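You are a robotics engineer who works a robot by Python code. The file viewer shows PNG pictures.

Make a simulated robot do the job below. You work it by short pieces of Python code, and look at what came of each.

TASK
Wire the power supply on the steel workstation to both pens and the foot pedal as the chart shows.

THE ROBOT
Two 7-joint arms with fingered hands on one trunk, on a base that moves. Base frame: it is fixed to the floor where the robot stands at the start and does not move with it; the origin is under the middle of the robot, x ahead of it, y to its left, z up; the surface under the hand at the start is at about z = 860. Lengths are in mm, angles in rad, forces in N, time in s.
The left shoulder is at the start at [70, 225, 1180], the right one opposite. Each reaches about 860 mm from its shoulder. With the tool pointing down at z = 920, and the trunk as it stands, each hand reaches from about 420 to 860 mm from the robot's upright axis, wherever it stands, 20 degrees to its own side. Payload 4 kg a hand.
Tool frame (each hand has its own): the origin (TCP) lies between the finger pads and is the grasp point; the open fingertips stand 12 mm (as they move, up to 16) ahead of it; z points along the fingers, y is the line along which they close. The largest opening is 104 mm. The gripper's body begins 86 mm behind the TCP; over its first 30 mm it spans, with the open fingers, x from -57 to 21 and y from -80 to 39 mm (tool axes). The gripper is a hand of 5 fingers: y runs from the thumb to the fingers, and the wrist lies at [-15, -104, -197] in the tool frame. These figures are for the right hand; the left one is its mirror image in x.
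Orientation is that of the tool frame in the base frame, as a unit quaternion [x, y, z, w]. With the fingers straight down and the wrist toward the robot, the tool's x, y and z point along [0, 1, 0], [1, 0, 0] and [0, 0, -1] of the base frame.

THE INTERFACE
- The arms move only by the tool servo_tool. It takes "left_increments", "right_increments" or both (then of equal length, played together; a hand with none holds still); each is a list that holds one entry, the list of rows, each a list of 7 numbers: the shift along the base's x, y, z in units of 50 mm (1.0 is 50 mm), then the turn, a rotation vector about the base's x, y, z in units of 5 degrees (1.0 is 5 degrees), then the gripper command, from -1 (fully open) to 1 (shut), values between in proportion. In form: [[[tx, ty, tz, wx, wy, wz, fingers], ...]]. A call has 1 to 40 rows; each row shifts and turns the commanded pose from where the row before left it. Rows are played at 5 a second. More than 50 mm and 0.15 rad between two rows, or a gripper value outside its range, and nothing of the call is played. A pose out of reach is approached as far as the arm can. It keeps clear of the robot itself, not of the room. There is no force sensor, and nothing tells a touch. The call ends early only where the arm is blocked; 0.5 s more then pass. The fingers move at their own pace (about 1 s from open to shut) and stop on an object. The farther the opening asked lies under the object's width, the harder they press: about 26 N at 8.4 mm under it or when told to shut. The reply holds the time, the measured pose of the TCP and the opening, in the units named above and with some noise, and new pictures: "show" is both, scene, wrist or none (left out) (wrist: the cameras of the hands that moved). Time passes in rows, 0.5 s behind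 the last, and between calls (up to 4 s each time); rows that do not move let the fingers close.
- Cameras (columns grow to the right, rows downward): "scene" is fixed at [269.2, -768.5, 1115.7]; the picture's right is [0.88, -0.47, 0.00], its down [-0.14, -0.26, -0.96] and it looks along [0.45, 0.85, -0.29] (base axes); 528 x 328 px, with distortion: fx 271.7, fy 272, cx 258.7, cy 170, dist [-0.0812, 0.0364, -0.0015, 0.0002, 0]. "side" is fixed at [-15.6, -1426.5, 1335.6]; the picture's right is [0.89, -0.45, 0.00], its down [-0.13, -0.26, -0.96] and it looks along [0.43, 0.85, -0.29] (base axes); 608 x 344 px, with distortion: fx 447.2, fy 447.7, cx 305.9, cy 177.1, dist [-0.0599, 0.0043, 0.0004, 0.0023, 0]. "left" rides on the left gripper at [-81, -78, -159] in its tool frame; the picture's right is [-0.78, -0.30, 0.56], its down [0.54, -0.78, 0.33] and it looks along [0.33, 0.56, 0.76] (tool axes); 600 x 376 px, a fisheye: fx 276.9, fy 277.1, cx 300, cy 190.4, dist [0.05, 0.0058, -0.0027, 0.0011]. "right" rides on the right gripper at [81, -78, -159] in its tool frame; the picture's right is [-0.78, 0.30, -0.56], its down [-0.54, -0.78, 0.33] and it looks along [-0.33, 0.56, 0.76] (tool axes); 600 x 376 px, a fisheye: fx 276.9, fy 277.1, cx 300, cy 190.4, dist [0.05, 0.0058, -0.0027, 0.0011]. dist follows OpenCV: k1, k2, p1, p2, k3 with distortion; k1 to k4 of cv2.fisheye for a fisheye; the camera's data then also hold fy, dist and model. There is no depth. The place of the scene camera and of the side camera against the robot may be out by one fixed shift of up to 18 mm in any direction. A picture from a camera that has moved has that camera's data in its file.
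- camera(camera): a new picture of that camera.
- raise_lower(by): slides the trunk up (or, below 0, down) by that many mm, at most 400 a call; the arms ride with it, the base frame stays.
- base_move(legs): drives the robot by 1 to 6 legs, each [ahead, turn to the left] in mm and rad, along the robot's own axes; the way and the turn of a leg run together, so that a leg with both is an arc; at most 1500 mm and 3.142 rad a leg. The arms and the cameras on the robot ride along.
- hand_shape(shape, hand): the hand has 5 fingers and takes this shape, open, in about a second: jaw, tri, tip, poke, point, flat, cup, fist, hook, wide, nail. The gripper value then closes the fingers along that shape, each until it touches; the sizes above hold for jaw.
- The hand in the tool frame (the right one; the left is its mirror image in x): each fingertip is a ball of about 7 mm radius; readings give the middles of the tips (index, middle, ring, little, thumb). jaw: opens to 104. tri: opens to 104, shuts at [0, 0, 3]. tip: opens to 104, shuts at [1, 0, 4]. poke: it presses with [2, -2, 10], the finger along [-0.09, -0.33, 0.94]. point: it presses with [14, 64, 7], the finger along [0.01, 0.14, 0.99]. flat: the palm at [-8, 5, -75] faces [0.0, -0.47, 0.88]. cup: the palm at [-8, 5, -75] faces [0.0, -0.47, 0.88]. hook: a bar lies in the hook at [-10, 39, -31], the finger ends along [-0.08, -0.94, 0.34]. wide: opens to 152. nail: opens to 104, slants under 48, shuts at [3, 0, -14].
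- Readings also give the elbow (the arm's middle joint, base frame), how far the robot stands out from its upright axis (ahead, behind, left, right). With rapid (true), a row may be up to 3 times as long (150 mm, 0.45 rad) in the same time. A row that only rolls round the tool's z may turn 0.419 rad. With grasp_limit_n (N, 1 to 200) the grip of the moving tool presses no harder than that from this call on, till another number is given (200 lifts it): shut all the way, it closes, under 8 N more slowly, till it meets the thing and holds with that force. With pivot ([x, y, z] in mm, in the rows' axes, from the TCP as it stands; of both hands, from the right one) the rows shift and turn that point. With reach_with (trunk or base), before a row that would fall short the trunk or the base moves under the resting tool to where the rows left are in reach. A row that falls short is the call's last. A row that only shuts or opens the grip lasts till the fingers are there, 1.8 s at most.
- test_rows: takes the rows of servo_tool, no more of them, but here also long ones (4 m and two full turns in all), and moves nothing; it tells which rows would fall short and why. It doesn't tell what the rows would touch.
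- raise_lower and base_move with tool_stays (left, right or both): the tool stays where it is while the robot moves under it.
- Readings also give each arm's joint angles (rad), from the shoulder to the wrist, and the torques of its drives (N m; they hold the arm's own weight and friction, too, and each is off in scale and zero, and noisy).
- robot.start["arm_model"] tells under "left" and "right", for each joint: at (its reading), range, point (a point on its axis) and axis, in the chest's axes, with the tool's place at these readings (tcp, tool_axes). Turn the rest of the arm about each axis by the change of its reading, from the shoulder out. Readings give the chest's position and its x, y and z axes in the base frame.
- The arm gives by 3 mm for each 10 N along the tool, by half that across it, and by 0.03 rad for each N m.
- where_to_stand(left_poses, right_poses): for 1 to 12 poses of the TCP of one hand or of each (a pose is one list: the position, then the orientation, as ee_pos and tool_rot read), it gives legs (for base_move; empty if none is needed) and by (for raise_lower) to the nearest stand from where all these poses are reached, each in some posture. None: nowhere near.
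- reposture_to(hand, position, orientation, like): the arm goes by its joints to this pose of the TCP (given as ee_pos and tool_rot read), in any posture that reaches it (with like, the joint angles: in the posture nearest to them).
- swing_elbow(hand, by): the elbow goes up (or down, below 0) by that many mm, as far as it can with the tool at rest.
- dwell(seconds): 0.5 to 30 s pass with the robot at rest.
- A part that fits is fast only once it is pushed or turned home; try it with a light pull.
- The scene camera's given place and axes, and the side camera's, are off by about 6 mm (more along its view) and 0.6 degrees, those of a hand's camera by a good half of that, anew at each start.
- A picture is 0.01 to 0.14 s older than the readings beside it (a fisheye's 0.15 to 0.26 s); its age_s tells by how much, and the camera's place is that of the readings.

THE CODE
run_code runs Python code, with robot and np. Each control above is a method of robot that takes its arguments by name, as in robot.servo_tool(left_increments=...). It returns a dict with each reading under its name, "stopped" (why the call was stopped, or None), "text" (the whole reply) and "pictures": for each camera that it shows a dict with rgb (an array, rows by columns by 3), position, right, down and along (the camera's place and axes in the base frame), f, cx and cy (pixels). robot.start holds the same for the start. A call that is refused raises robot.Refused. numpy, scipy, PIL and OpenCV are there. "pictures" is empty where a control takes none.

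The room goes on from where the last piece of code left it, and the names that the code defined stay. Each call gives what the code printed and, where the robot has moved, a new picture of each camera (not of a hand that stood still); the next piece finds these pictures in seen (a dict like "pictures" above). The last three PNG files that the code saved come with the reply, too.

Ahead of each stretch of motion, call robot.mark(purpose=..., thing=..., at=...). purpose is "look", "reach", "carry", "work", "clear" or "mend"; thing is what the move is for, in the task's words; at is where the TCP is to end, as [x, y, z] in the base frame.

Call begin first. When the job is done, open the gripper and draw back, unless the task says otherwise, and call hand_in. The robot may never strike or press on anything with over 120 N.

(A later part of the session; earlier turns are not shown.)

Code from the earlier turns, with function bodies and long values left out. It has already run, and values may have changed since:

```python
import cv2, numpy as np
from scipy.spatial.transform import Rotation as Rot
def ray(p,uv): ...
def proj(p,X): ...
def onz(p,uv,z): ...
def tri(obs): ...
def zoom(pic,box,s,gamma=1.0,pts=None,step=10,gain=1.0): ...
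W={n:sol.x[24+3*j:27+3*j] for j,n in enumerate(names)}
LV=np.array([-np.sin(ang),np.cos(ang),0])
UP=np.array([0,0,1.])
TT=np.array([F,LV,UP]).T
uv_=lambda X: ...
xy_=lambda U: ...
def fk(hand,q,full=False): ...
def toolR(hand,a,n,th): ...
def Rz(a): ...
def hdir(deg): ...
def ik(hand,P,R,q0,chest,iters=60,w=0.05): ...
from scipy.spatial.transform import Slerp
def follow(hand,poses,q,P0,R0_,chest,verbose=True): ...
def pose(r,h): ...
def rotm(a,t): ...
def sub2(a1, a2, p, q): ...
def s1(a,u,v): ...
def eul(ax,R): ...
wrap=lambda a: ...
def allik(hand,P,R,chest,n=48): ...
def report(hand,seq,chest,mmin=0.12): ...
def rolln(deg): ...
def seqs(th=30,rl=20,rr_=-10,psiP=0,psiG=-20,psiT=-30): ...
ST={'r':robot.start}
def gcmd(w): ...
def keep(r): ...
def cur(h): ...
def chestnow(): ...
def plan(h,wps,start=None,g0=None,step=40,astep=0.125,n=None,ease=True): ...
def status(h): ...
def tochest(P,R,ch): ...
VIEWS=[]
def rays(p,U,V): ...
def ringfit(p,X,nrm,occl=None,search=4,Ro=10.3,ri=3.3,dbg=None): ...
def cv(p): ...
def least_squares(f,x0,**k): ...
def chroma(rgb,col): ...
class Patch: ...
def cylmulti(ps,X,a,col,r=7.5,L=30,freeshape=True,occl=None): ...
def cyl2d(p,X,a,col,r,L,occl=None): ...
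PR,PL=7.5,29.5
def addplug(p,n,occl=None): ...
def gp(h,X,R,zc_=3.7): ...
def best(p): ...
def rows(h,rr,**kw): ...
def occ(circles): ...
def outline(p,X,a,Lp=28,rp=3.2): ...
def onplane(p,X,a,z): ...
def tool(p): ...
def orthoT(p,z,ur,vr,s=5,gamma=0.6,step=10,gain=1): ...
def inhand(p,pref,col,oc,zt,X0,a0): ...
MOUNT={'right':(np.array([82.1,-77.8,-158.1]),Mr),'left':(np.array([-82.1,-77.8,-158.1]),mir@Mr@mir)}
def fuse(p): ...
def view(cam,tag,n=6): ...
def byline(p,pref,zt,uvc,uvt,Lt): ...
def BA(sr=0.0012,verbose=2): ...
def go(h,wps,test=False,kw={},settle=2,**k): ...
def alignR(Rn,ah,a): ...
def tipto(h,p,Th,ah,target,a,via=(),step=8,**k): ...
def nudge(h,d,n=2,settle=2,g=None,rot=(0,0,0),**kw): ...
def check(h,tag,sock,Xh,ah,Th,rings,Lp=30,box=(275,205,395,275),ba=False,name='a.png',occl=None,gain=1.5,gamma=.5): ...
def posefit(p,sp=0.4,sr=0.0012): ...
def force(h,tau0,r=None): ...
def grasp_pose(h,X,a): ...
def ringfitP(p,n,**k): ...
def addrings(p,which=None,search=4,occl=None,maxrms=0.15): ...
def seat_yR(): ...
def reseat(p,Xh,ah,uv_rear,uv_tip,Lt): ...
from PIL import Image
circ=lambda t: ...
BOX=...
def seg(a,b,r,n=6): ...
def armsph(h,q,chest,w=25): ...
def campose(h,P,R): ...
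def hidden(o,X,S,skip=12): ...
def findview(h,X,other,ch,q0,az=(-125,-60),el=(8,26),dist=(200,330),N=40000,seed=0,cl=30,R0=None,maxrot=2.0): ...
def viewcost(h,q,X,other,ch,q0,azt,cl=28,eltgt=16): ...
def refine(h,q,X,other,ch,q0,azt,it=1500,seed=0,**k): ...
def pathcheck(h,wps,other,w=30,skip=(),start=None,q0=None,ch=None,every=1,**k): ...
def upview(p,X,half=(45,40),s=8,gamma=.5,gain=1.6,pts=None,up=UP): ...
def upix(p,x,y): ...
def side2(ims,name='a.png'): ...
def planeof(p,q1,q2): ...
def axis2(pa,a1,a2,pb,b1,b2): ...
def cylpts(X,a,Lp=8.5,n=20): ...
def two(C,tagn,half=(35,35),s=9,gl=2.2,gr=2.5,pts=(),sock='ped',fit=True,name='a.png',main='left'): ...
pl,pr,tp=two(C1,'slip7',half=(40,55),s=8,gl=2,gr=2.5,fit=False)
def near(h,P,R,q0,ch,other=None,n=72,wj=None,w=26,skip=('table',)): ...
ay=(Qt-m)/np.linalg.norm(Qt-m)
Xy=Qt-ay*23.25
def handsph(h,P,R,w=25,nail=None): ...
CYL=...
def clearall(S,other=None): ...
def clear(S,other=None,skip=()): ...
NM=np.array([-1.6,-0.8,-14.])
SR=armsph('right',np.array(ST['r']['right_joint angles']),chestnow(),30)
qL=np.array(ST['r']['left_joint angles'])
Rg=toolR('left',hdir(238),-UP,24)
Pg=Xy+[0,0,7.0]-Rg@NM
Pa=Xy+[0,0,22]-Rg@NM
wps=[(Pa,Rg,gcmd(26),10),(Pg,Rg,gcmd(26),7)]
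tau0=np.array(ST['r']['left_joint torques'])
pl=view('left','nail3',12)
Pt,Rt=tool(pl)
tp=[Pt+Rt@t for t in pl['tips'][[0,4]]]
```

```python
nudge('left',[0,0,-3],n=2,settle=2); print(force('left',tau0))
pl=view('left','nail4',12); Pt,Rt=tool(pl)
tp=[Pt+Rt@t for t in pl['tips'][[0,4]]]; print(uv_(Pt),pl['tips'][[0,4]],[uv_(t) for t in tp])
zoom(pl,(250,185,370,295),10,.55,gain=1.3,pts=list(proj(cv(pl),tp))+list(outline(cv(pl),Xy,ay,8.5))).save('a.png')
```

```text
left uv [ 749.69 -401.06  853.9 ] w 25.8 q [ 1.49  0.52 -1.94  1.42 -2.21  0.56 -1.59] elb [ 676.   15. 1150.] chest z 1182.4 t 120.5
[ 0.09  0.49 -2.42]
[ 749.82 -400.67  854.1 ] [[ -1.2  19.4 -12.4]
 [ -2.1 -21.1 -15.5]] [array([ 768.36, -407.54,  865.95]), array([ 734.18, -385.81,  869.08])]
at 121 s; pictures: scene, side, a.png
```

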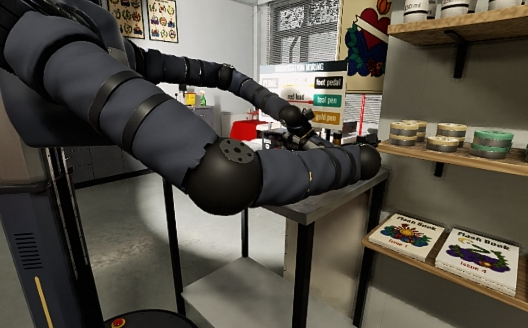

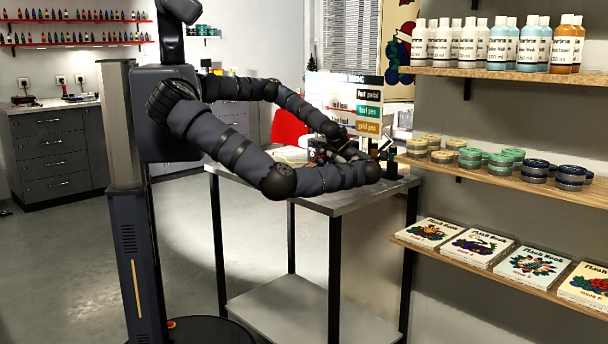

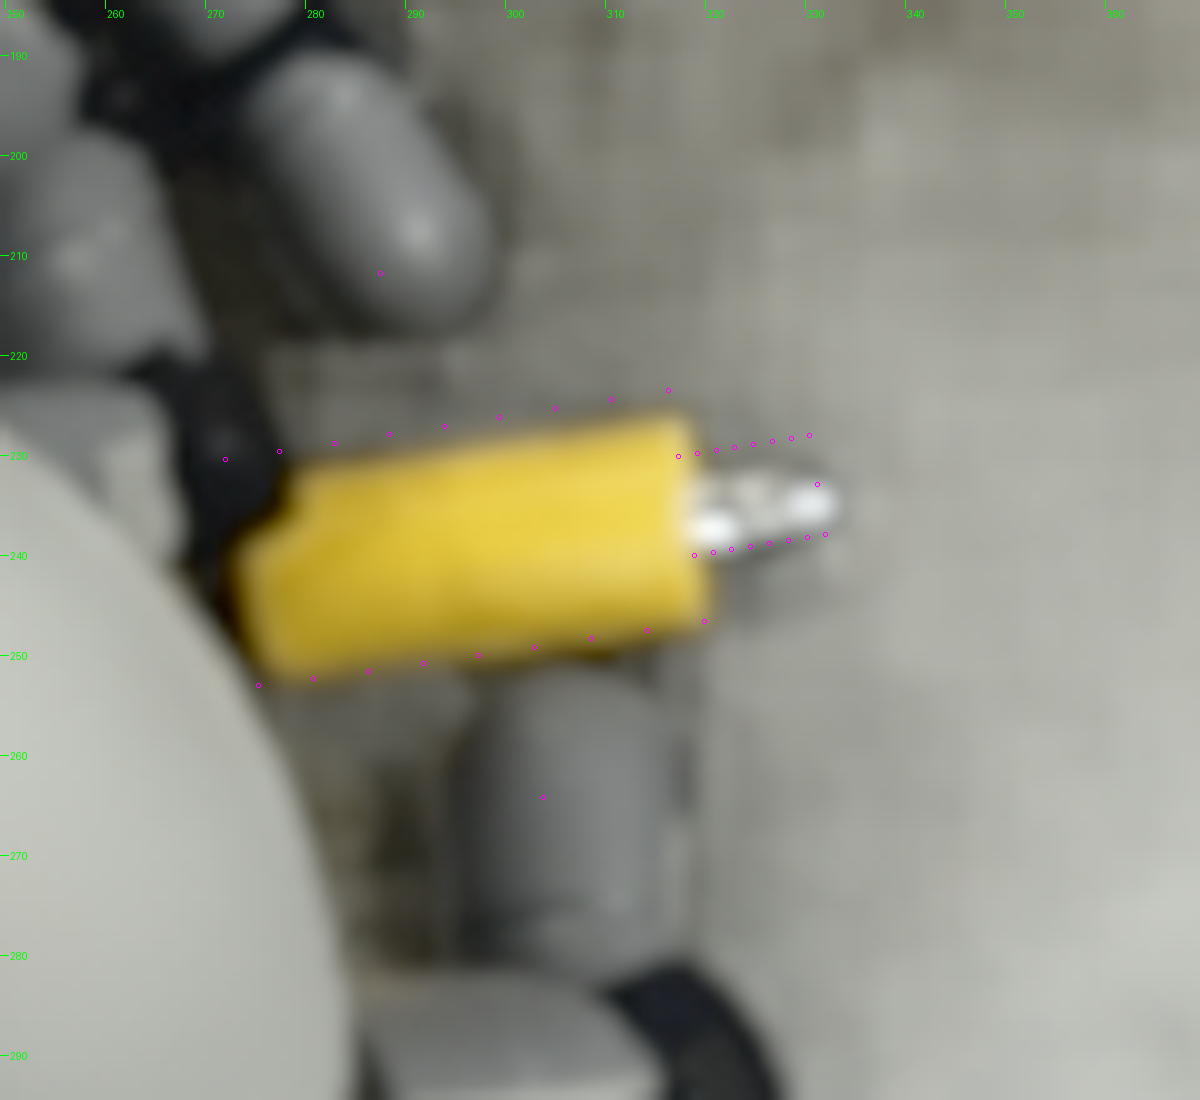

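```python
pat=pl
rows('left',[[0]*6+[1]]*2,grasp_limit_n=5); print(force('left',tau0))
pl=view('left','nail5',12); Pt,Rt=tool(pl)
tp=[Pt+Rt@t for t in pl['tips'][[0,4]]]; print(uv_(Pt),pl['tips'][[0,4]],[uv_(t) for t in tp],np.linalg.norm(tp[0]-tp[1]))
zoom(pl,(250,185,370,295),10,.55,gain=1.3,pts=list(proj(cv(pl),tp))+list(outline(cv(pl),Xy,ay,8.5))).save('a.png')
```

```text
left uv [ 749.39 -400.65  853.6 ] w 10.8 q [ 1.49  0.52 -1.94  1.42 -2.22  0.56 -1.59] elb [ 677.   18. 1152.] chest z 1182.3 t 121.4
[ 0.37  0.17 -2.69]
[ 749.56 -400.33  853.8 ] [[ -3.6  10.5 -12.4]
 [ -2.8 -15.  -15.5]] [array([ 759.38, -404.38,  866.61]), array([ 738.76, -389.24,  869.08])] 25.700194551792713
at 121 s; pictures: scene, left, side, a.png
```

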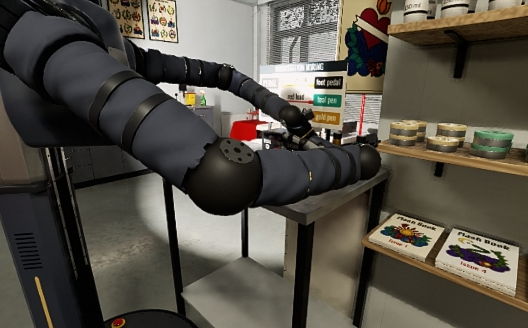

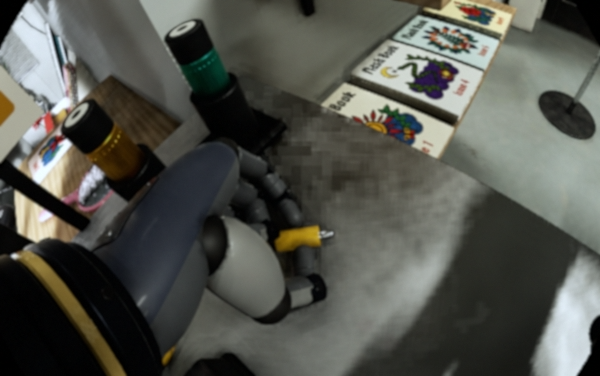

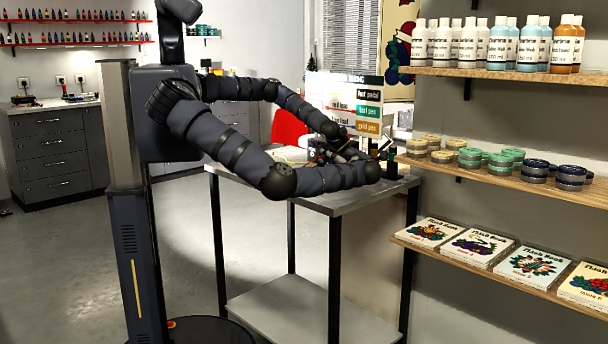

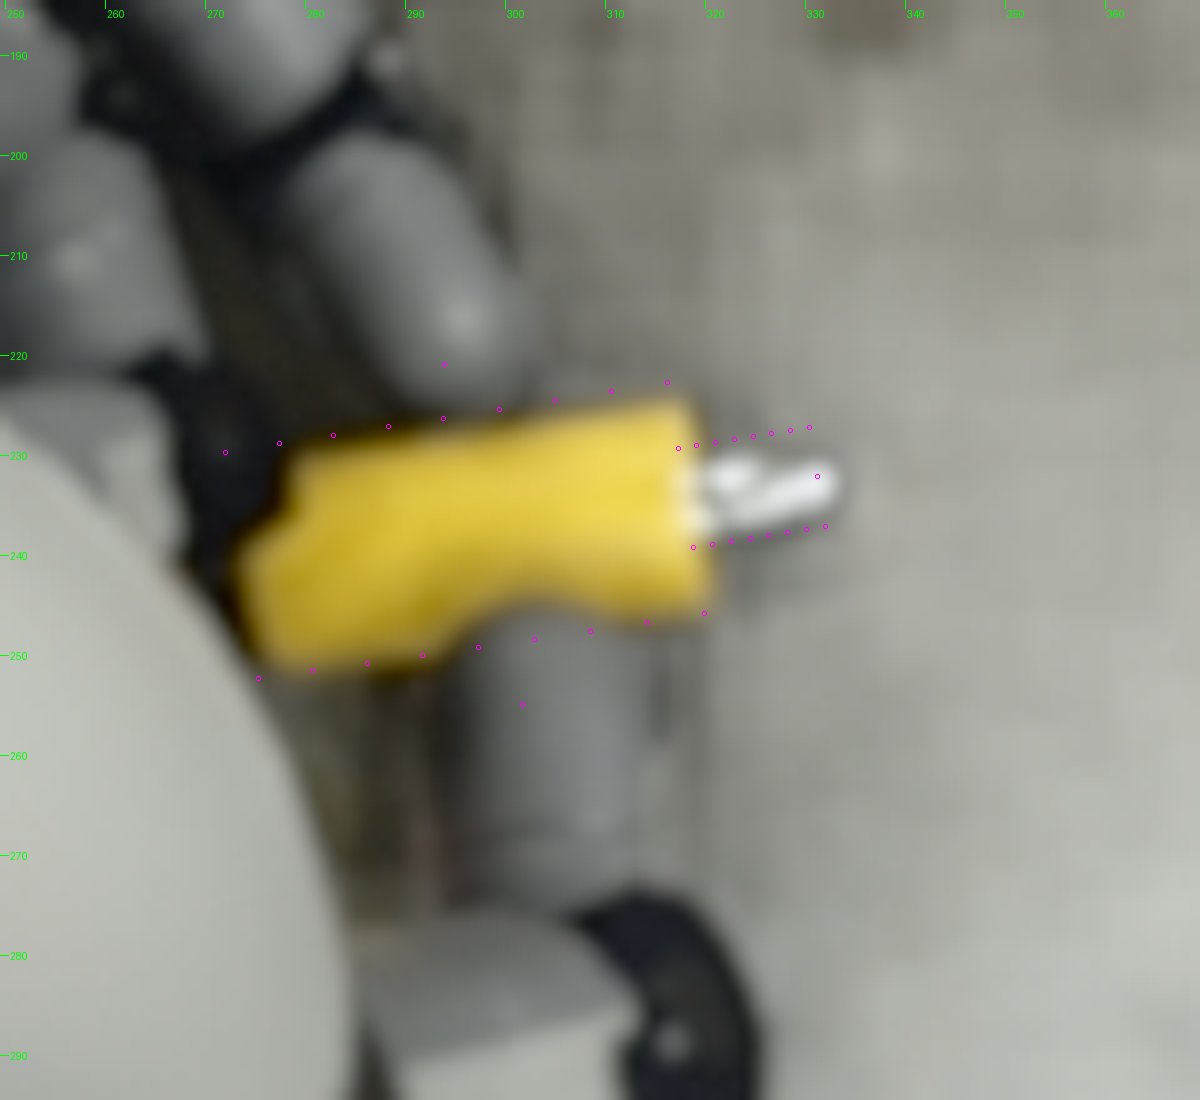

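```python
phold=pl
nudge('left',[0,0,10],n=2,settle=0)
nudge('left',[-3,0,8],n=1,settle=4,grasp_limit_n=18)
pl=view('left','nail6',12); Pt,Rt=tool(pl)
tp=[Pt+Rt@t for t in pl['tips'][[0,4]]]; print(uv_(Pt),pl['tips'][[0,4]],np.linalg.norm(tp[0]-tp[1]))
side2([zoom(q,(260,195,345,285),8,.55,gain=1.3) for q in (pl,phold)])
```

```text
left uv [ 748.27 -399.89  862.4 ] w 6.7 q [ 1.51  0.53 -1.94  1.44 -2.2   0.57 -1.59] elb [ 679.   19. 1156.] chest z 1182.3 t 122.3
left uv [ 745.29 -399.72  870.  ] w 6.0 q [ 1.52  0.53 -1.93  1.46 -2.2   0.58 -1.59] elb [ 679.   22. 1160.] chest z 1182.3 t 123.5
[ 745.93 -399.39  870.34] [[ -2.3   9.4 -13.1]
 [ -3.1 -12.8 -15.1]] 22.304259682849874
at 124 s; pictures: scene, left, side, a.png
```

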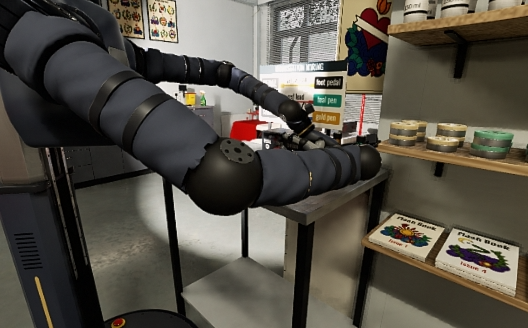

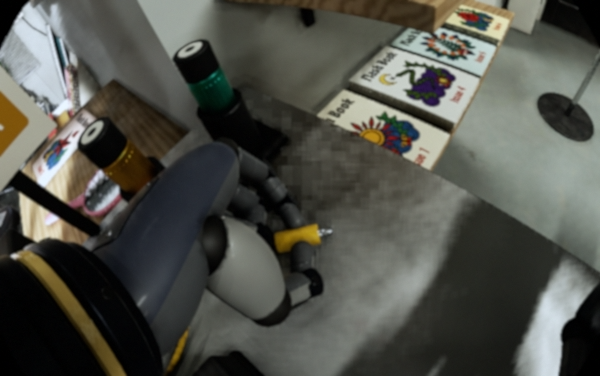

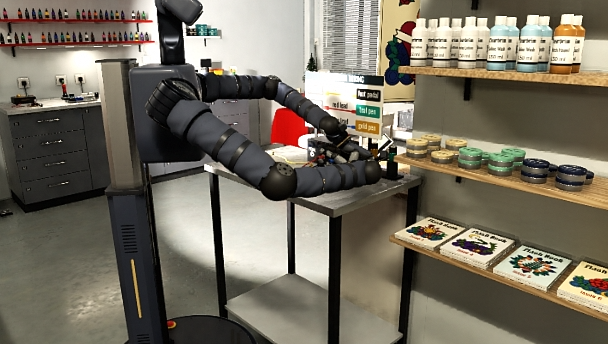

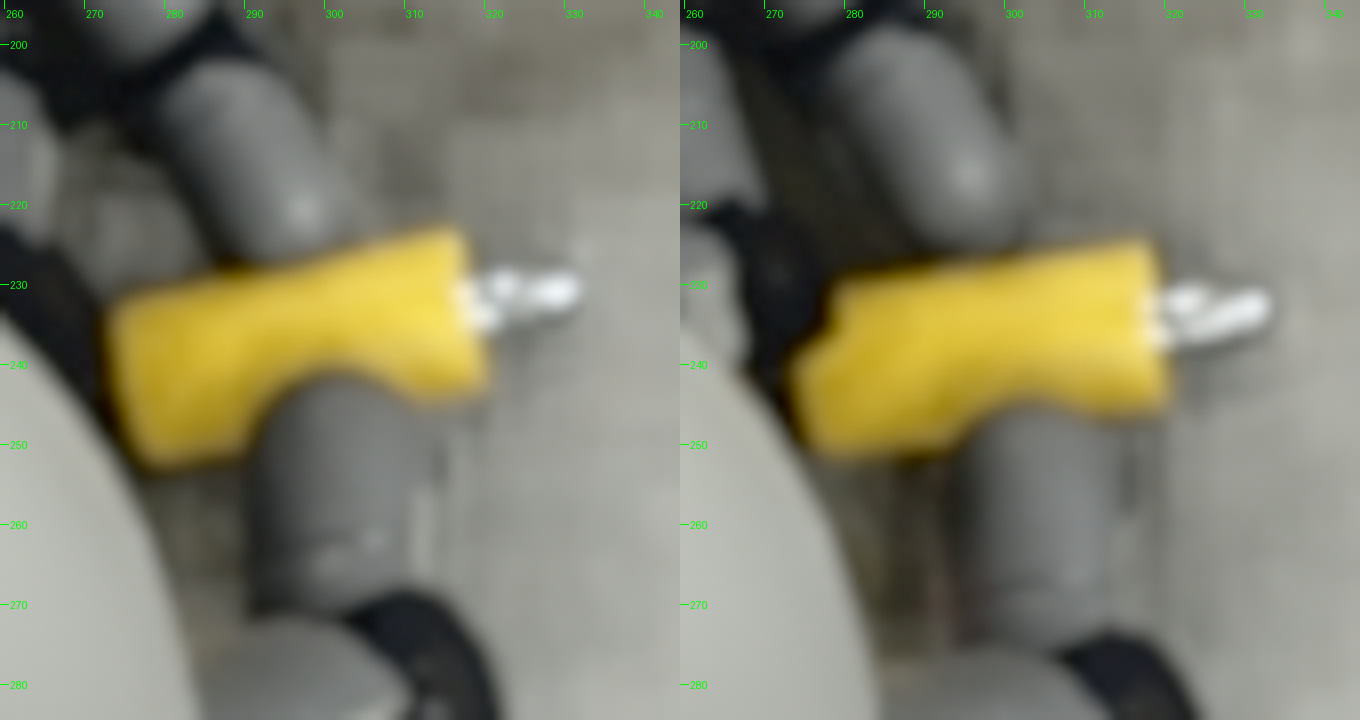

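```python
def seat_from(pref,zt,uvc,uvt): 
    pc=cv(pref); A=onz(pc,uvc,zt); B=onz(pc,uvt,zt); P2,R2=tool(pref); a=(B-A)/np.linalg.norm(B-A); print('len',np.linalg.norm(B-A)); return (A-P2)@R2,a@R2,(B-P2)@R2
uvc,e,(Xf,af,_,_)=cyl2d(pat,Xy,ay,'y',PR,PL); print(uvc,e)
Xh,ah,Th=seat_from(phold,866.0,(296.8,237.8),(333,232.3)); print(Xh,ah,Th)
Xh2,ah2,Th2=reseat(pl,Xh,ah,(274.8,242.5),(332,230.2),23.6); print(Xh2,ah2,Th2)
Xh,ah,Th=Xh2,ah2,Th2
qL=np.array(ST['r']['left_joint angles']); ch=chestnow(); SR=armsph('right',np.array(ST['r']['right_joint angles']),ch,30)
oR=cv(pr)['position']
for psi in (15,25,35,45,55,65):
    R=alignR(toolR('left',-UP,hdir(psi),24),ah,-UP); s=''
    for dz in (3,-8.5):
        P=W['ped']+[0,0,dz]-R@Th; b=near('left',P,R,qL,ch,SR,w=10); H=handsph('left',P,R,10)
        s+=f" | {b and (round(b[0],2),b[1].round(1))} "+str({k:int(v) for k,v in clearall(H,SR).items() if v<40})+' vis %.0f %.0f'%(hidden(oR,W['ped']+[0,0,3],H,skip=3),hidden(oR,W['ped']+[0,0,10],H,skip=3))
    print(psi,s)
```

```text
[299.08 240.7 ] 0.11975463560623861
len 23.648172153406794
[ -1.74  -1.51 -12.58] [-0.89 -0.23  0.39] [-22.79  -6.88  -3.24]
turn 4.0
[ -1.42  -1.53 -12.72] [-0.9  -0.16  0.4 ] [-22.72  -5.27  -3.27]
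15  | None {'table': 21, 'pedal': 12} vis 9 5 | None {'table': 10, 'pedal': 0} vis 0 -2
25  | (np.float64(0.09), array([ 1.8,  0.2, -2.5,  2. , -2.8,  1.7, -1.8])) {'table': 21, 'pedal': 12} vis 14 9 | (np.float64(0.06), array([ 1.7,  0.2, -2.4,  2. , -2.8,  1.7, -1.8])) {'table': 10, 'pedal': 0} vis 4 -1
35  | (np.float64(0.18), array([ 1.7,  0.2, -2.3,  1.9, -2.6,  1.8, -1.8])) {'table': 21, 'pedal': 12, 'arm': 29} vis 14 9 | (np.float64(0.18), array([ 1.7,  0.2, -2.3,  1.9, -2.7,  1.8, -1.9])) {'table': 10, 'pedal': 0, 'arm': 26} vis 4 -1
45  | (np.float64(0.16), array([ 1.7,  0.1, -2.4,  1.8, -2.4,  1.9, -1.8])) {'table': 21, 'pedal': 12, 'arm': 10} vis 13 8 | (np.float64(0.15), array([ 1.7,  0.1, -2.4,  1.7, -2.5,  1.9, -1.8])) {'table': 10, 'pedal': 0, 'arm': 7} vis 2 -3
55  | (np.float64(0.14), array([ 1.7,  0. , -2.4,  1.6, -2.2,  1.9, -1.7])) {'table': 21, 'pedal': 12, 'arm': -6} vis 14 10 | (np.float64(0.13), array([ 1.7,  0. , -2.4,  1.6, -2.3,  1.9, -1.7])) {'table': 10, 'pedal': 0, 'arm': -14} vis 4 0
65  | (np.float64(0.13), array([ 1.7, -0.1, -2.4,  1.5, -2. ,  1.9, -1.7])) {'table': 21, 'pedal': 12, 'arm': -29} vis 10 5 | (np.float64(0.12), array([ 1.7, -0.1, -2.4,  1.5, -2.1,  1.9, -1.7])) {'table': 10, 'pedal': 0, 'arm': -28} vis -1 -5
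at 124 s; pictures: none, as the robot has not moved
```

```python
vh=[v for v in VIEWS if v['tag']=='hov_yR2'][0]; v7=[v for v in VIEWS if v['tag']=='Rslip7'][0]
side2([zoom(vh,(400,95,570,235),4,.6,gain=1.3),zoom(v7,(220,0,360,150),4,.6,gain=1.3)])
```

```text
at 124 s; pictures: a.png
```

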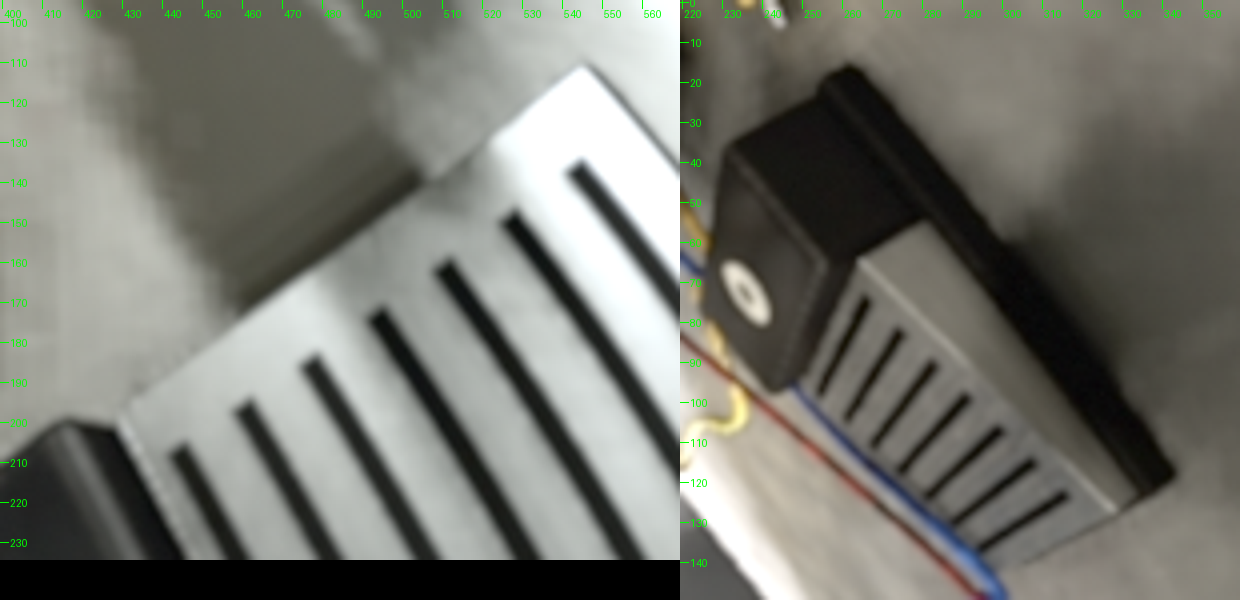

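```python
for a_,b_ in [((429,198),(264.5,64)),((545.5,110.5),(328.5,127.5)),((416,199.5),(255.5,65))]:
    X_,e=tri([(cv(vh),np.array(a_)),(cv(v7),np.array(b_))]); print(uv_(X_).round(1),e)
BOX.pop('pedal'); BOX['pblock']=((696,727),(-311,-219),(860,902)); BOX['tread']=((660,696),(-309,-221),(860,893)); BOX['tread2']=((607,660),(-309,-221),(860,886))
for psi in (30,35,40):
    R=alignR(toolR('left',-UP,hdir(psi),24),ah,-UP); P=W['ped']+[0,0,-8.5]-R@Th
    print(psi,near('left',P,R,qL,ch,SR,w=10)[:2],{k:int(v) for k,v in clearall(handsph('left',P,R,10),SR).items() if v<40},uv_(P+R@MOUNT['left'][0]).round())
```

```text
[ 690.  -310.6  891.1] [array([-1. ,  0.5]), array([0.6, 0.4])]
[ 607.6 -310.9  879.5] [array([-0.1,  0.1]), array([0.1, 0.1])]
[ 693.8 -311.6  899.3] [array([-0.4,  0.2]), array([0.3, 0.1])]
30 (np.float64(0.13873710755764224), array([ 1.73,  0.18, -2.43,  1.92, -2.71,  1.76, -1.8 ])) {'table': 10, 'pblock': 4, 'tread': 10, 'tread2': 24, 'arm': 37} [ 532. -285.  891.]
35 (np.float64(0.175146200357867), array([ 1.67,  0.2 , -2.34,  1.87, -2.68,  1.83, -1.86])) {'table': 10, 'pblock': 4, 'tread': 10, 'tread2': 24, 'arm': 26} [ 534. -300.  891.]
40 (np.float64(0.17744971082418637), array([ 1.71,  0.12, -2.38,  1.81, -2.53,  1.83, -1.78])) {'table': 10, 'pblock': 4, 'tread': 10, 'tread2': 23, 'arm': 16} [ 538. -316.  891.]
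at 124 s; pictures: none, as the robot has not moved
```

```python
Pt,Rt=tool(pl)
Ri=alignR(toolR('left',-UP,hdir(35),24),ah,-UP); Pi=W['ped']+[0,0,12]-Ri@Th
sl=Slerp([0,1],Rot.from_matrix([Rt,Ri]))
for via in [((742,-385,915),.08,(735,-290,965),.4,(722,-262,950),.85),((742,-385,915),.08,(742,-280,975),.35,(728,-255,960),.8)]:
    wps=[(xy_(np.array(via[0],float)),sl(via[1]).as_matrix(),1,25),(xy_(np.array(via[2],float)),sl(via[3]).as_matrix(),1,35),(xy_(np.array(via[4],float)),sl(via[5]).as_matrix(),1,25),(Pi,Ri,1,12)]
    pathcheck('left',wps,SR,w=10,start=(Pt,Rt))
print(uv_(Pi)); go('left',wps,start=(Pt,Rt),test=True)
```

```text
[(0, 14, 'goldh', 0.61), (1, 23, 'gold', 0.57), (2, 29, 'gold', 0.54), (3, 40, 'gold', 0.5), (4, 47, 'pblock', 0.46), (5, 56, 'pblock', 0.43), (6, 65, 'pblock', 0.41), (7, 62, 'pblock', 0.41), (8, 46, 'arm', 0.34), (9, 32, 'arm', 0.28), (10, 25, 'arm', 0.22), (11, 27, 'arm', 0.23), (12, 27, 'arm', 0.24), (13, 31, 'arm', 0.19), (14, 28, 'pblock', 0.21), (15, 25, 'pblock', 0.19)]
[(0, 14, 'goldh', 0.61), (1, 23, 'gold', 0.57), (2, 29, 'gold', 0.53), (3, 41, 'gold', 0.48), (4, 56, 'gold', 0.43), (5, 69, 'psu', 0.39), (6, 67, 'psu', 0.38), (7, 66, 'psu', 0.39), (8, 61, 'arm', 0.32), (9, 46, 'arm', 0.25), (10, 37, 'arm', 0.2), (11, 36, 'arm', 0.21), (12, 30, 'arm', 0.23), (13, 31, 'arm', 0.19), (14, 28, 'pblock', 0.2), (15, 25, 'pblock', 0.19)]
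[ 722.68 -259.91  934.22]
18 every row is in reach
left fingertips at the last pose, as now bent (base frame): [[766.0, -55.0, 939.0], [731.0, -74.0, 965.0], [727.0, -70.0, 983.0], [725.0, -69.0, 996.0], [747.0, -43.0, 936.0]]
at 124 s; pictures: scene, side
```

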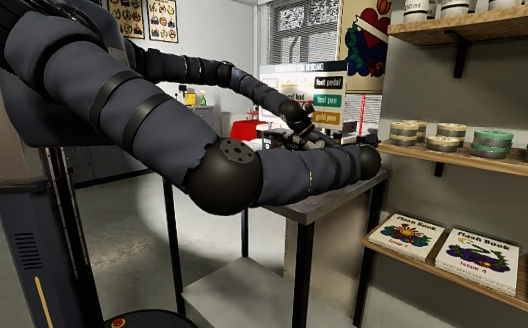

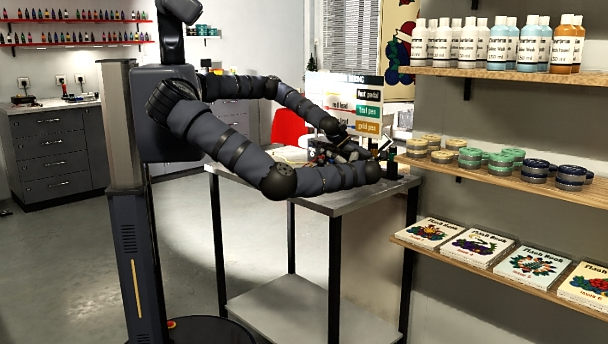

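```python
robot.mark(purpose='carry',thing='yellow cord plug to the foot pedal socket',at=[float(x) for x in Pi])
go('left',wps,start=(Pt,Rt),settle=3)
def look2(tagn,sock='ped',main='left',half=(26,30),s=12,gl=2.2,gr=2.5,up=12,fit=(True,True),draw=True,Lp=9):
    pl=view('left','L'+tagn,14); pr=view('right','R'+tagn,14)
    if fit[0]: addrings(pl,[sock],maxrms=.2); posefit(pl,sp=.4 if main=='left' else 1)
    if fit[1]: addrings(pr,[sock],maxrms=.2); posefit(pr,sp=1.0 if main=='left' else .4)
    pm=pl if main=='left' else pr; Pt,Rt=tool(pm)
    pp=[W[sock]]+(cylpts(Pt+Rt@Xh,Rt@ah,Lp,12) if draw else [])
    print('tip-socket by seat',uv_(Pt+Rt@Th-W[sock]),uv_(Rt@ah),'tips',pm['tips'][[0,4]].tolist())
    C=W[sock]+[0,0,up]; side2([upview(pl,C,half,s,gain=gl,pts=pp),upview(pr,C,half,s,gain=gr,pts=pp)]); print('e1',uv_(pl['uvw'][1]),uv_(pr['uvw'][1]))
    return pl,pr
pl,pr=look2('ped1',fit=(False,True),up=20); tau0=np.array(ST['r']['left_joint torques'])
```

```text
left uv [ 723.31 -260.83  934.1 ] w 5.1 q [ 1.78  0.16 -2.39  1.9  -2.58  1.79 -1.81] elb [ 638.  -92. 1237.] chest z 1181.9 t 127.4
  miss [ 0.63 -0.92 -0.12] [-0.02  0.22  0.2 ]
right Rped1 ped [235.76  72.53] [-1.09 -0.94] rms 0.080 
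dv [-1.36  0.28 -0.37] [-0.01  0.01  0.01] cost 1.1
tip-socket by seat [ 0.58 -0.71 12.07] [-0. -0. -1.] tips [[-3.6, 7.8, -13.1], [-4.5, -13.2, -14.9]]
e1 [ 0.2  -0.98  0.  ] [ 0.96 -0.29  0.  ]
at 127 s; pictures: scene, left, side, a.png
```

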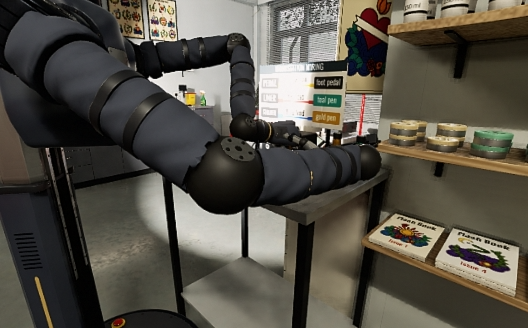

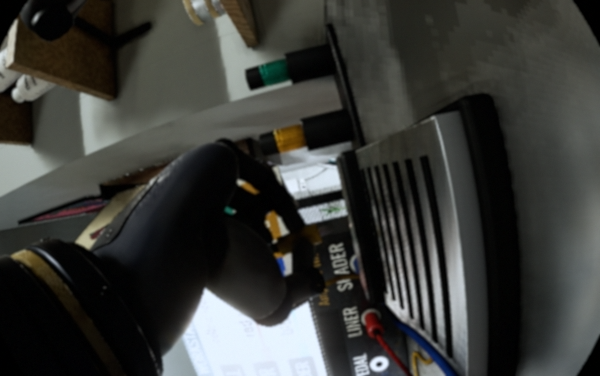

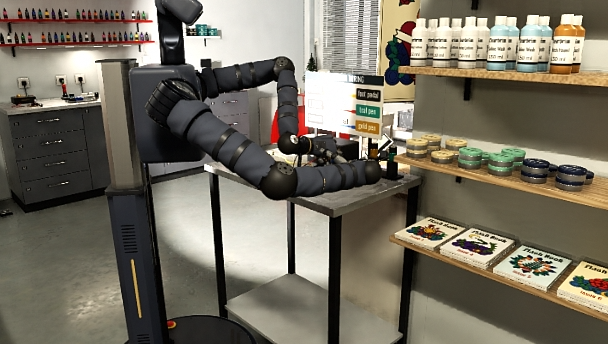

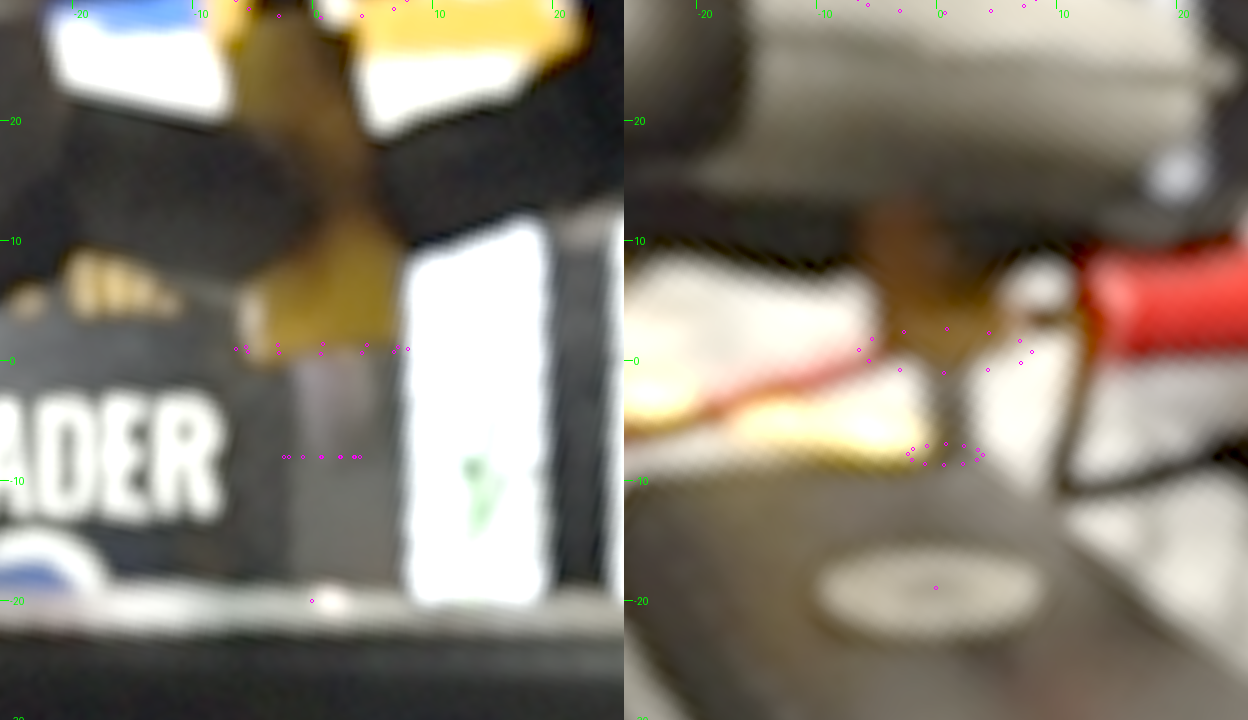

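```python
C=W['ped']+[0,0,20]
side2([upview(pl,C,(20,34),14,gain=1.0,gamma=.55),upview(pl,C,(20,34),14,gain=4,gamma=.7)])
side2([upview(pr,C,(20,28),16,gain=1.0,gamma=.7),upview(pr,C,(20,28),16,gain=3,gamma=.7)],'b.png')
upview(pl,W['ped'],(60,14),11,gain=1.0,gamma=.6,pts=[W['ped']+xy_(np.array([0,s,0.])) for s in (-10,0,10)]+[xy_(np.array(q)) for q in ((693.8,-311.6,899.3),(693.8,-219,899.3))]).save('c.png')
```

```text
at 127 s; pictures: a.png, b.png, c.png
```

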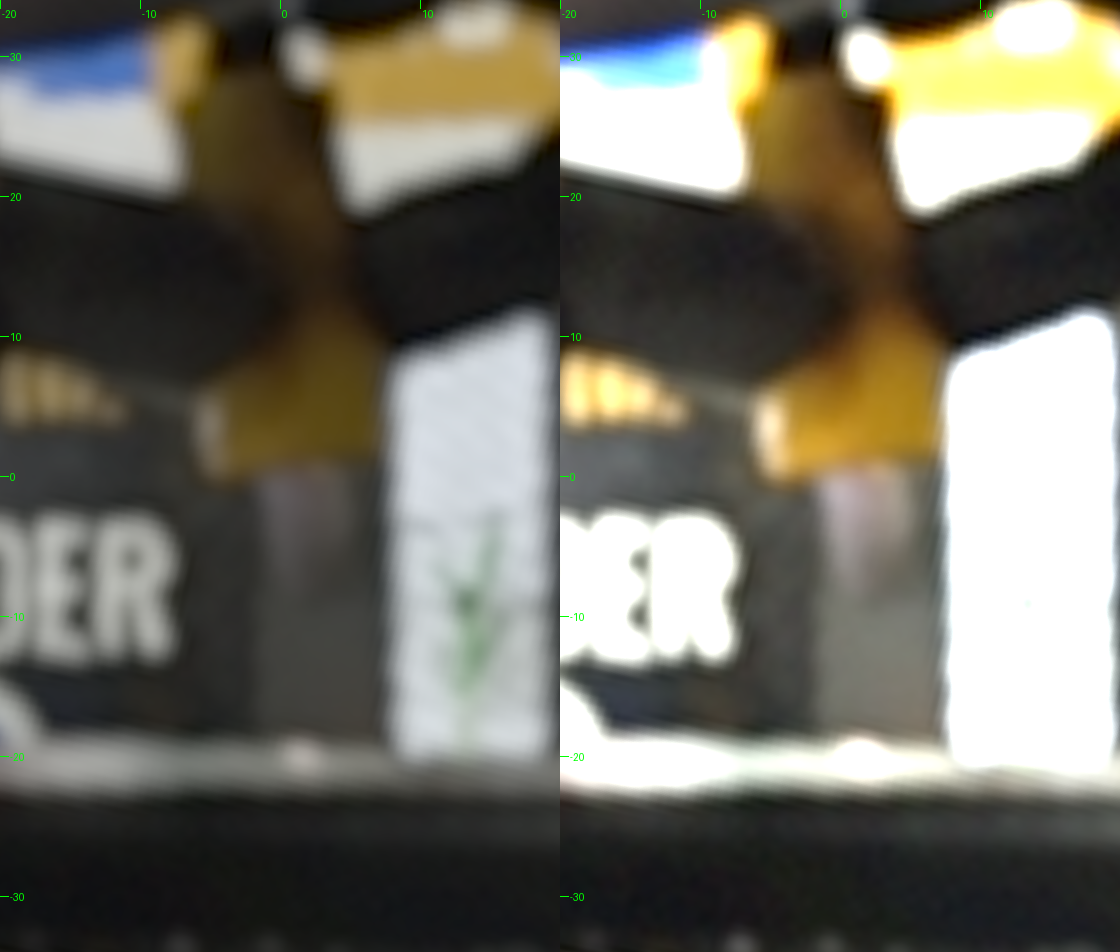

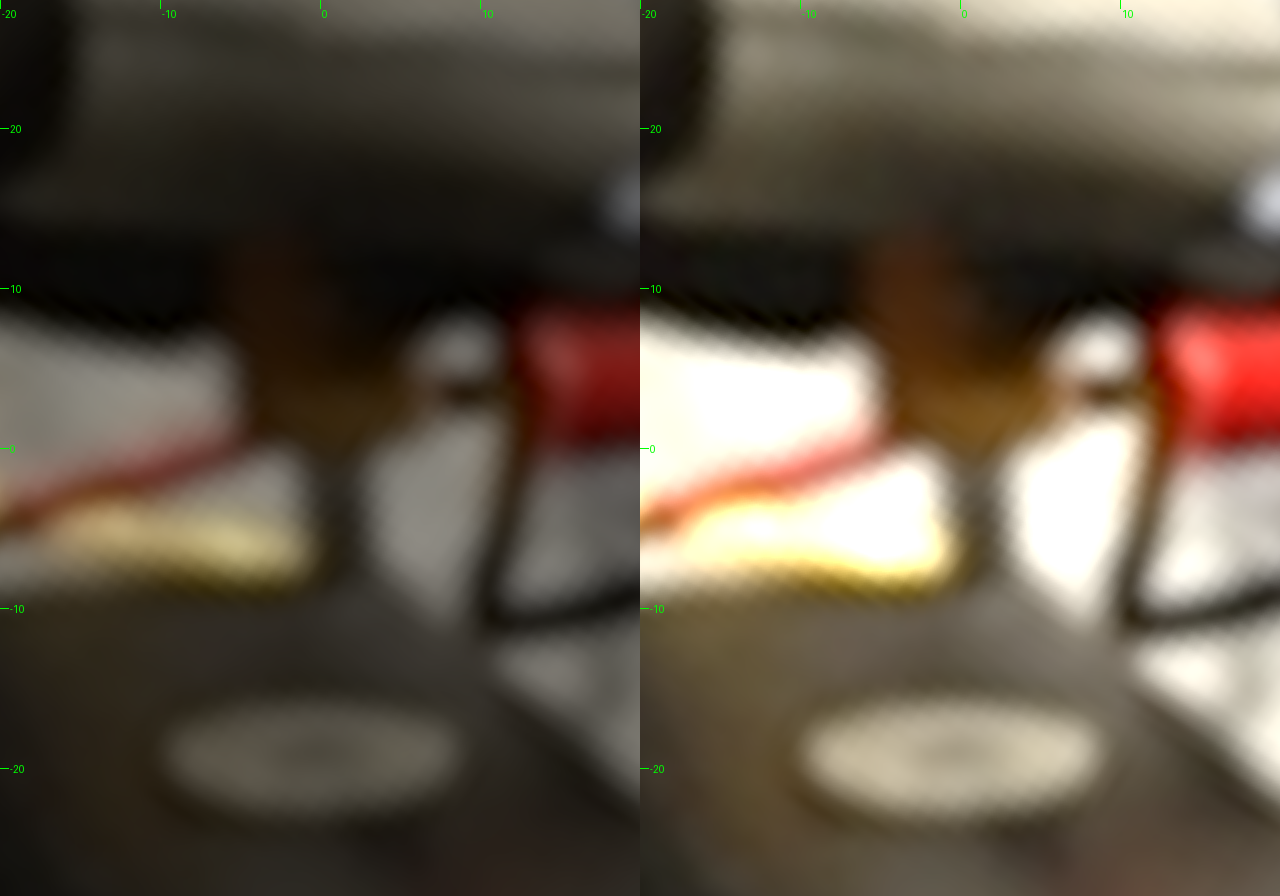

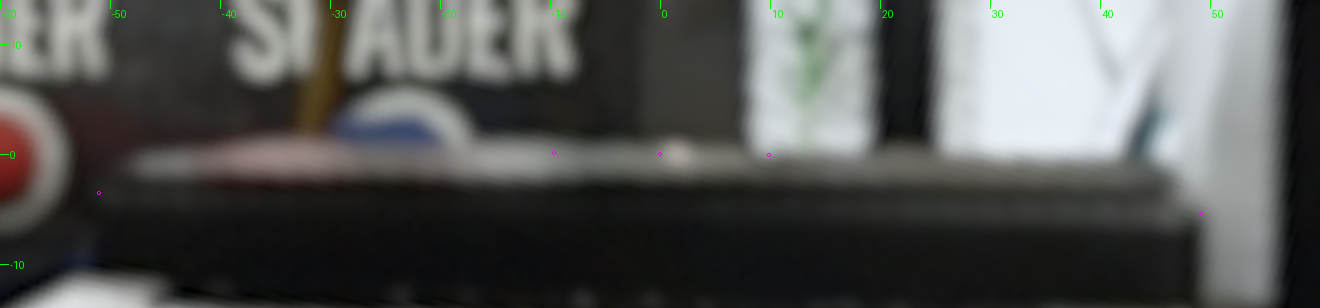

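```python
from scipy.ndimage import map_coordinates, gaussian_filter1d
zt=lambda u:891.4-(690-u)*0.141
def treadimg(p,s=5,ur=(610,692),vr=(-312,-218)):
    us=np.arange(ur[1],ur[0],-1/s); vs=np.arange(vr[1],vr[0],-1/s); V,U=np.meshgrid(vs,us)
    uv=proj(cv(p),np.c_[U.ravel(),V.ravel(),zt(U.ravel())]@TT.T).astype(np.float32)
    a=cv2.remap(np.asarray(p['rgb'],np.float32),uv[:,0].reshape(U.shape),uv[:,1].reshape(U.shape),cv2.INTER_CUBIC)
    return a,us,vs
def ribs(p,pr_=True):
    a,us,vs=treadimg(p); g=a.mean(-1); mid=g[:,(vs<-245)&(vs>-285)].mean(1); out=[]
    from scipy.signal import find_peaks
    pk,_=find_peaks(-mid,distance=30,prominence=0.15*np.ptp(mid))
    for k in pk:
        row=g[max(k-2,0):k+3].mean(0); bg=(g[max(k-20,0)]+g[min(k+20,len(us)-1)])/2; r=row/bg; lo=np.median(r[(vs<-245)&(vs>-285)]); e=[]
        for m in ((vs>-240)&(vs<-221),(vs<-290)&(vs>-309)):
            rr=r[m]; vv=vs[m]; hi=np.percentile(rr,85); th=(lo+hi)/2; i=np.where(np.diff(np.sign(rr-th))!=0)[0]
            if len(i)==0: e.append(np.nan); continue
            i=i[-1] if vv[0]>-240 else i[0]; e.append(vv[i]+(th-rr[i])/(rr[i+1]-rr[i])*(vv[i+1]-vv[i]))
        out.append((us[k],*e))
    return np.array(out)
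ims=[]
for tg in ('hov_yR2','Lslip7','Lslip6','Lslip4','vL37','Lped1'):
    p=[v for v in VIEWS if v['tag']==tg][-1]; r=ribs(p); o=uv_(cv(p)['position'])
    ring=uv_(onz(cv(p),p['obs']['ped'],W['ped'][2])) if 'ped' in p.get('obs',{}) else None
    print(tg,o.round(),'ring',ring,'\n u',r[:,0].round(1),'\n mid',((r[:,1]+r[:,2])/2).round(1),'len',(r[:,1]-r[:,2]).round(1))
    ims.append(Image.fromarray((255*np.clip(treadimg(p,s=2.5)[0]/255,0,1)**.6).astype(np.uint8)))
side2(ims)
```

```text
code135:13: RuntimeWarning: invalid value encountered in divide
  row=g[max(k-2,0):k+3].mean(0); bg=(g[max(k-20,0)]+g[min(k+20,len(us)-1)])/2; r=row/bg; lo=np.median(r[(vs<-245)&(vs>-285)]); e=[]
hov_yR2 [ 630. -255. 1041.] ring [ 711.5  -265.16  902.19] 
 u [684.4 673.2 662.2 651.2 640.2 629.2 618. ] 
 mid [-265.2 -265.2 -265.2 -265.2 -265.1    nan    nan] len [72.1 72.1 72.1 72.2 72.5  nan  nan]
Lslip7 [ 577. -275.  987.] ring [ 711.52 -265.14  902.19] 
 u [685.2 673.  661.8 652.  641.2 630.2 619. ] 
 mid [-265.  -265.  -265.  -264.9 -264.8 -264.8 -263.9] len [72.3 72.4 72.3 72.4 72.5 72.6 74.3]
Lslip6 [ 557. -252.  988.] ring [ 711.61 -265.11  902.19] 
 u [685.  673.6 662.2 650.8 641.2 630.2 619.2] 
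 mid [-265.3 -265.3 -265.6 -265.2 -265.2 -265.3 -265.1] len [72.4 72.3 73.  72.5 72.7 72.  72.5]
Lslip4 [ 532. -268.  978.] ring [ 711.48 -265.16  902.19] 
 u [685.6 674.4 663.2 652.2 640.8 629.2 618. ] 
 mid [-265.1 -265.  -265.  -265.  -265.1 -265.1 -264.8] len [72.  72.3 72.2 72.2 72.4 72.5 72.4]
vL37 [ 521. -306.  944.] ring [ 711.44 -265.19  902.19] 
 u [674.8 663.4 652.2 640.8 629.8 618.4] 
 mid [-263.8 -263.9 -263.9 -263.7 -263.9 -263.8] len [72.7 72.6 72.7 72.9 72.3 72.6]
Lped1 [ 537. -301.  913.] ring None 
 u [675.6 664.2 652.8 641.4 630.2 618.4] 
 mid [-263.9 -263.8 -263.8 -264.1 -264.1 -264. ] len [72.8 72.7 72.9 72.5 72.7 72.7]
at 127 s; pictures: a.png
```

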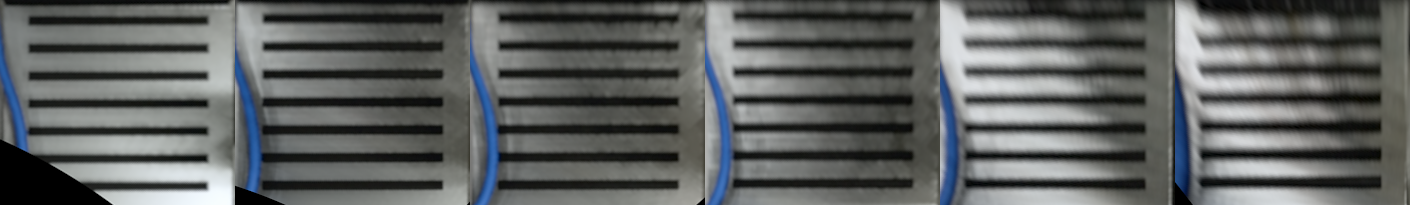

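```python
RU=np.array([684.4,673.3,662.2,651.2,640.2,629.2,618.1])
def ribfix(p):
    for it in range(2):
        r=ribs(p); r=r[np.isfinite(r).all(1)&(abs(r[:,1]-r[:,2]-72.4)<1.2)]; o=uv_(cv(p)['position']); d=[]
        for u,a_,b_ in r:
            ut=RU[np.argmin(abs(RU-u+1))]; m=(a_+b_)/2; d.append(o[1]+(m-o[1])*(ut-o[0])/(u-o[0])+265.15)
        print('rib offsets',np.round(d,2)); p['dv']=p['dv'].copy(); p['dv'][:3]-=np.median(d)*LV
def seat2(pl,pr,C,l_rear,l_tip,r_rear,r_tip,main='left',Lt=23.6):
    """picks in the upright views about C, taken with the poses at pick time"""
    L=[upix(pl,*q) for q in (l_rear,l_tip)]; Rr=[upix(pr,*q) for q in (r_rear,r_tip)]; return L,Rr
def seatfrom(pl,pr,L,Rr,main='left',Lt=23.6):
    A,B=(cv(pl),cv(pr)) if main=='left' else (cv(pr),cv(pl)); La,Lb=(L,Rr) if main=='left' else (Rr,L)
    ob,d1=ray(B,Lb[0]); _,d2=ray(B,Lb[1]); nb=np.cross(d1,d2); Q=[]
    for uv in La:
        o,d=ray(A,uv); Q.append(o+d*((ob-o)@nb)/(d@nb))
    a=(Q[1]-Q[0])/np.linalg.norm(Q[1]-Q[0]); Pt,Rt=tool(pl if main=='left' else pr)
    return (Q[1]-a*Lt-Pt)@Rt,a@Rt,(Q[1]-Pt)@Rt,Q[1],a
C=W['ped']+[0,0,20]; upview(pl,C,(20,34),1); upview(pr,C,(20,28),1)
L,Rr=seat2(pl,pr,C,(-2.15,27),(1.8,-8.3),(-0.2+.5,12),(1.0+.5,-8))
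ribfix(pl)
Xh,ah,Th,T,a=seatfrom(pl,pr,L,Rr); print(Xh,ah,Th,'tip-socket',uv_(T-W['ped']),uv_(a))
Pt,Rt=tool(pl)
tipto('left',pl,Th,ah,W['ped']+[0,0,3.0],-UP,step=4,settle=3)
pl,pr=look2('ped2',fit=(False,True),up=12,half=(20,28),s=16,gl=2.5,gr=2); ribfix(pl)
C=W['ped']+[0,0,12]; Pt,Rt=tool(pl); print('tip-socket by seat',uv_(Pt+Rt@Th-W['ped']))
side2([upview(pl,C,(20,28),16,gain=2.5,pts=[W['ped'],Pt+Rt@Th]),upview(pr,C,(20,28),16,gain=2,gamma=.7,pts=[W['ped'],Pt+Rt@Th])]); tau0=np.array(ST['r']['left_joint torques'])
```

```text
rib offsets [0.62 0.73 0.83 0.67 0.67 0.98]
rib offsets [-0.08  0.03  0.13 -0.01 -0.03  0.25]
[ -1.45  -3.14 -12.16] [-0.93 -0.05  0.37] [-23.3   -4.38  -3.33] tip-socket [ 0.89 -2.36 11.71] [ 0.03 -0.11 -0.99]
left uv [ 721.49 -261.32  926.9 ] w 5.2 q [ 1.77  0.14 -2.4   1.87 -2.52  1.76 -1.89] elb [ 635.  -95. 1231.] chest z 1181.9 t 128.9
  miss [-1.55 -0.22  1.15] [-0.23 -0.17 -0.02]
right Rped2 ped [235.6   72.31] [-1.12 -1.11] rms 0.179 
dv [-1.51  0.35 -0.3 ] [-0.    0.01  0.02] cost 1.3
tip-socket by seat [-1.49 -0.54  4.12] [ 0. -0. -1.] tips [[-5.0, 9.0, -12.8], [-4.5, -13.2, -14.9]]
e1 [ 0.19 -0.98  0.  ] [ 0.96 -0.29  0.  ]
rib offsets []
numpy/_core/fromnumeric.py:3860: RuntimeWarning: Mean of empty slice.
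  return _methods._mean(a, axis=axis, dtype=dtype,
numpy/_core/_methods.py:144: RuntimeWarning: invalid value encountered in scalar divide
  ret = ret.dtype.type(ret / rcount)
Traceback (most recent call last):
  File "code136", line 24, in <module>
    pl,pr=look2('ped2',fit=(False,True),up=12,half=(20,28),s=16,gl=2.5,gr=2); ribfix(pl)
                                                                              ~~~~~~^^^^
  File "code136", line 4, in ribfix
    r=ribs(p); r=r[np.isfinite(r).all(1)&(abs(r[:,1]-r[:,2]-72.4)<1.2)]; o=uv_(cv(p)['position']); d=[]
                   ~~~~~~~~~~~~~~~~~~^^^
numpy.exceptions.AxisError: axis 1 is out of bounds for array of dimension 1
at 129 s; pictures: scene, left, side, a.png
```

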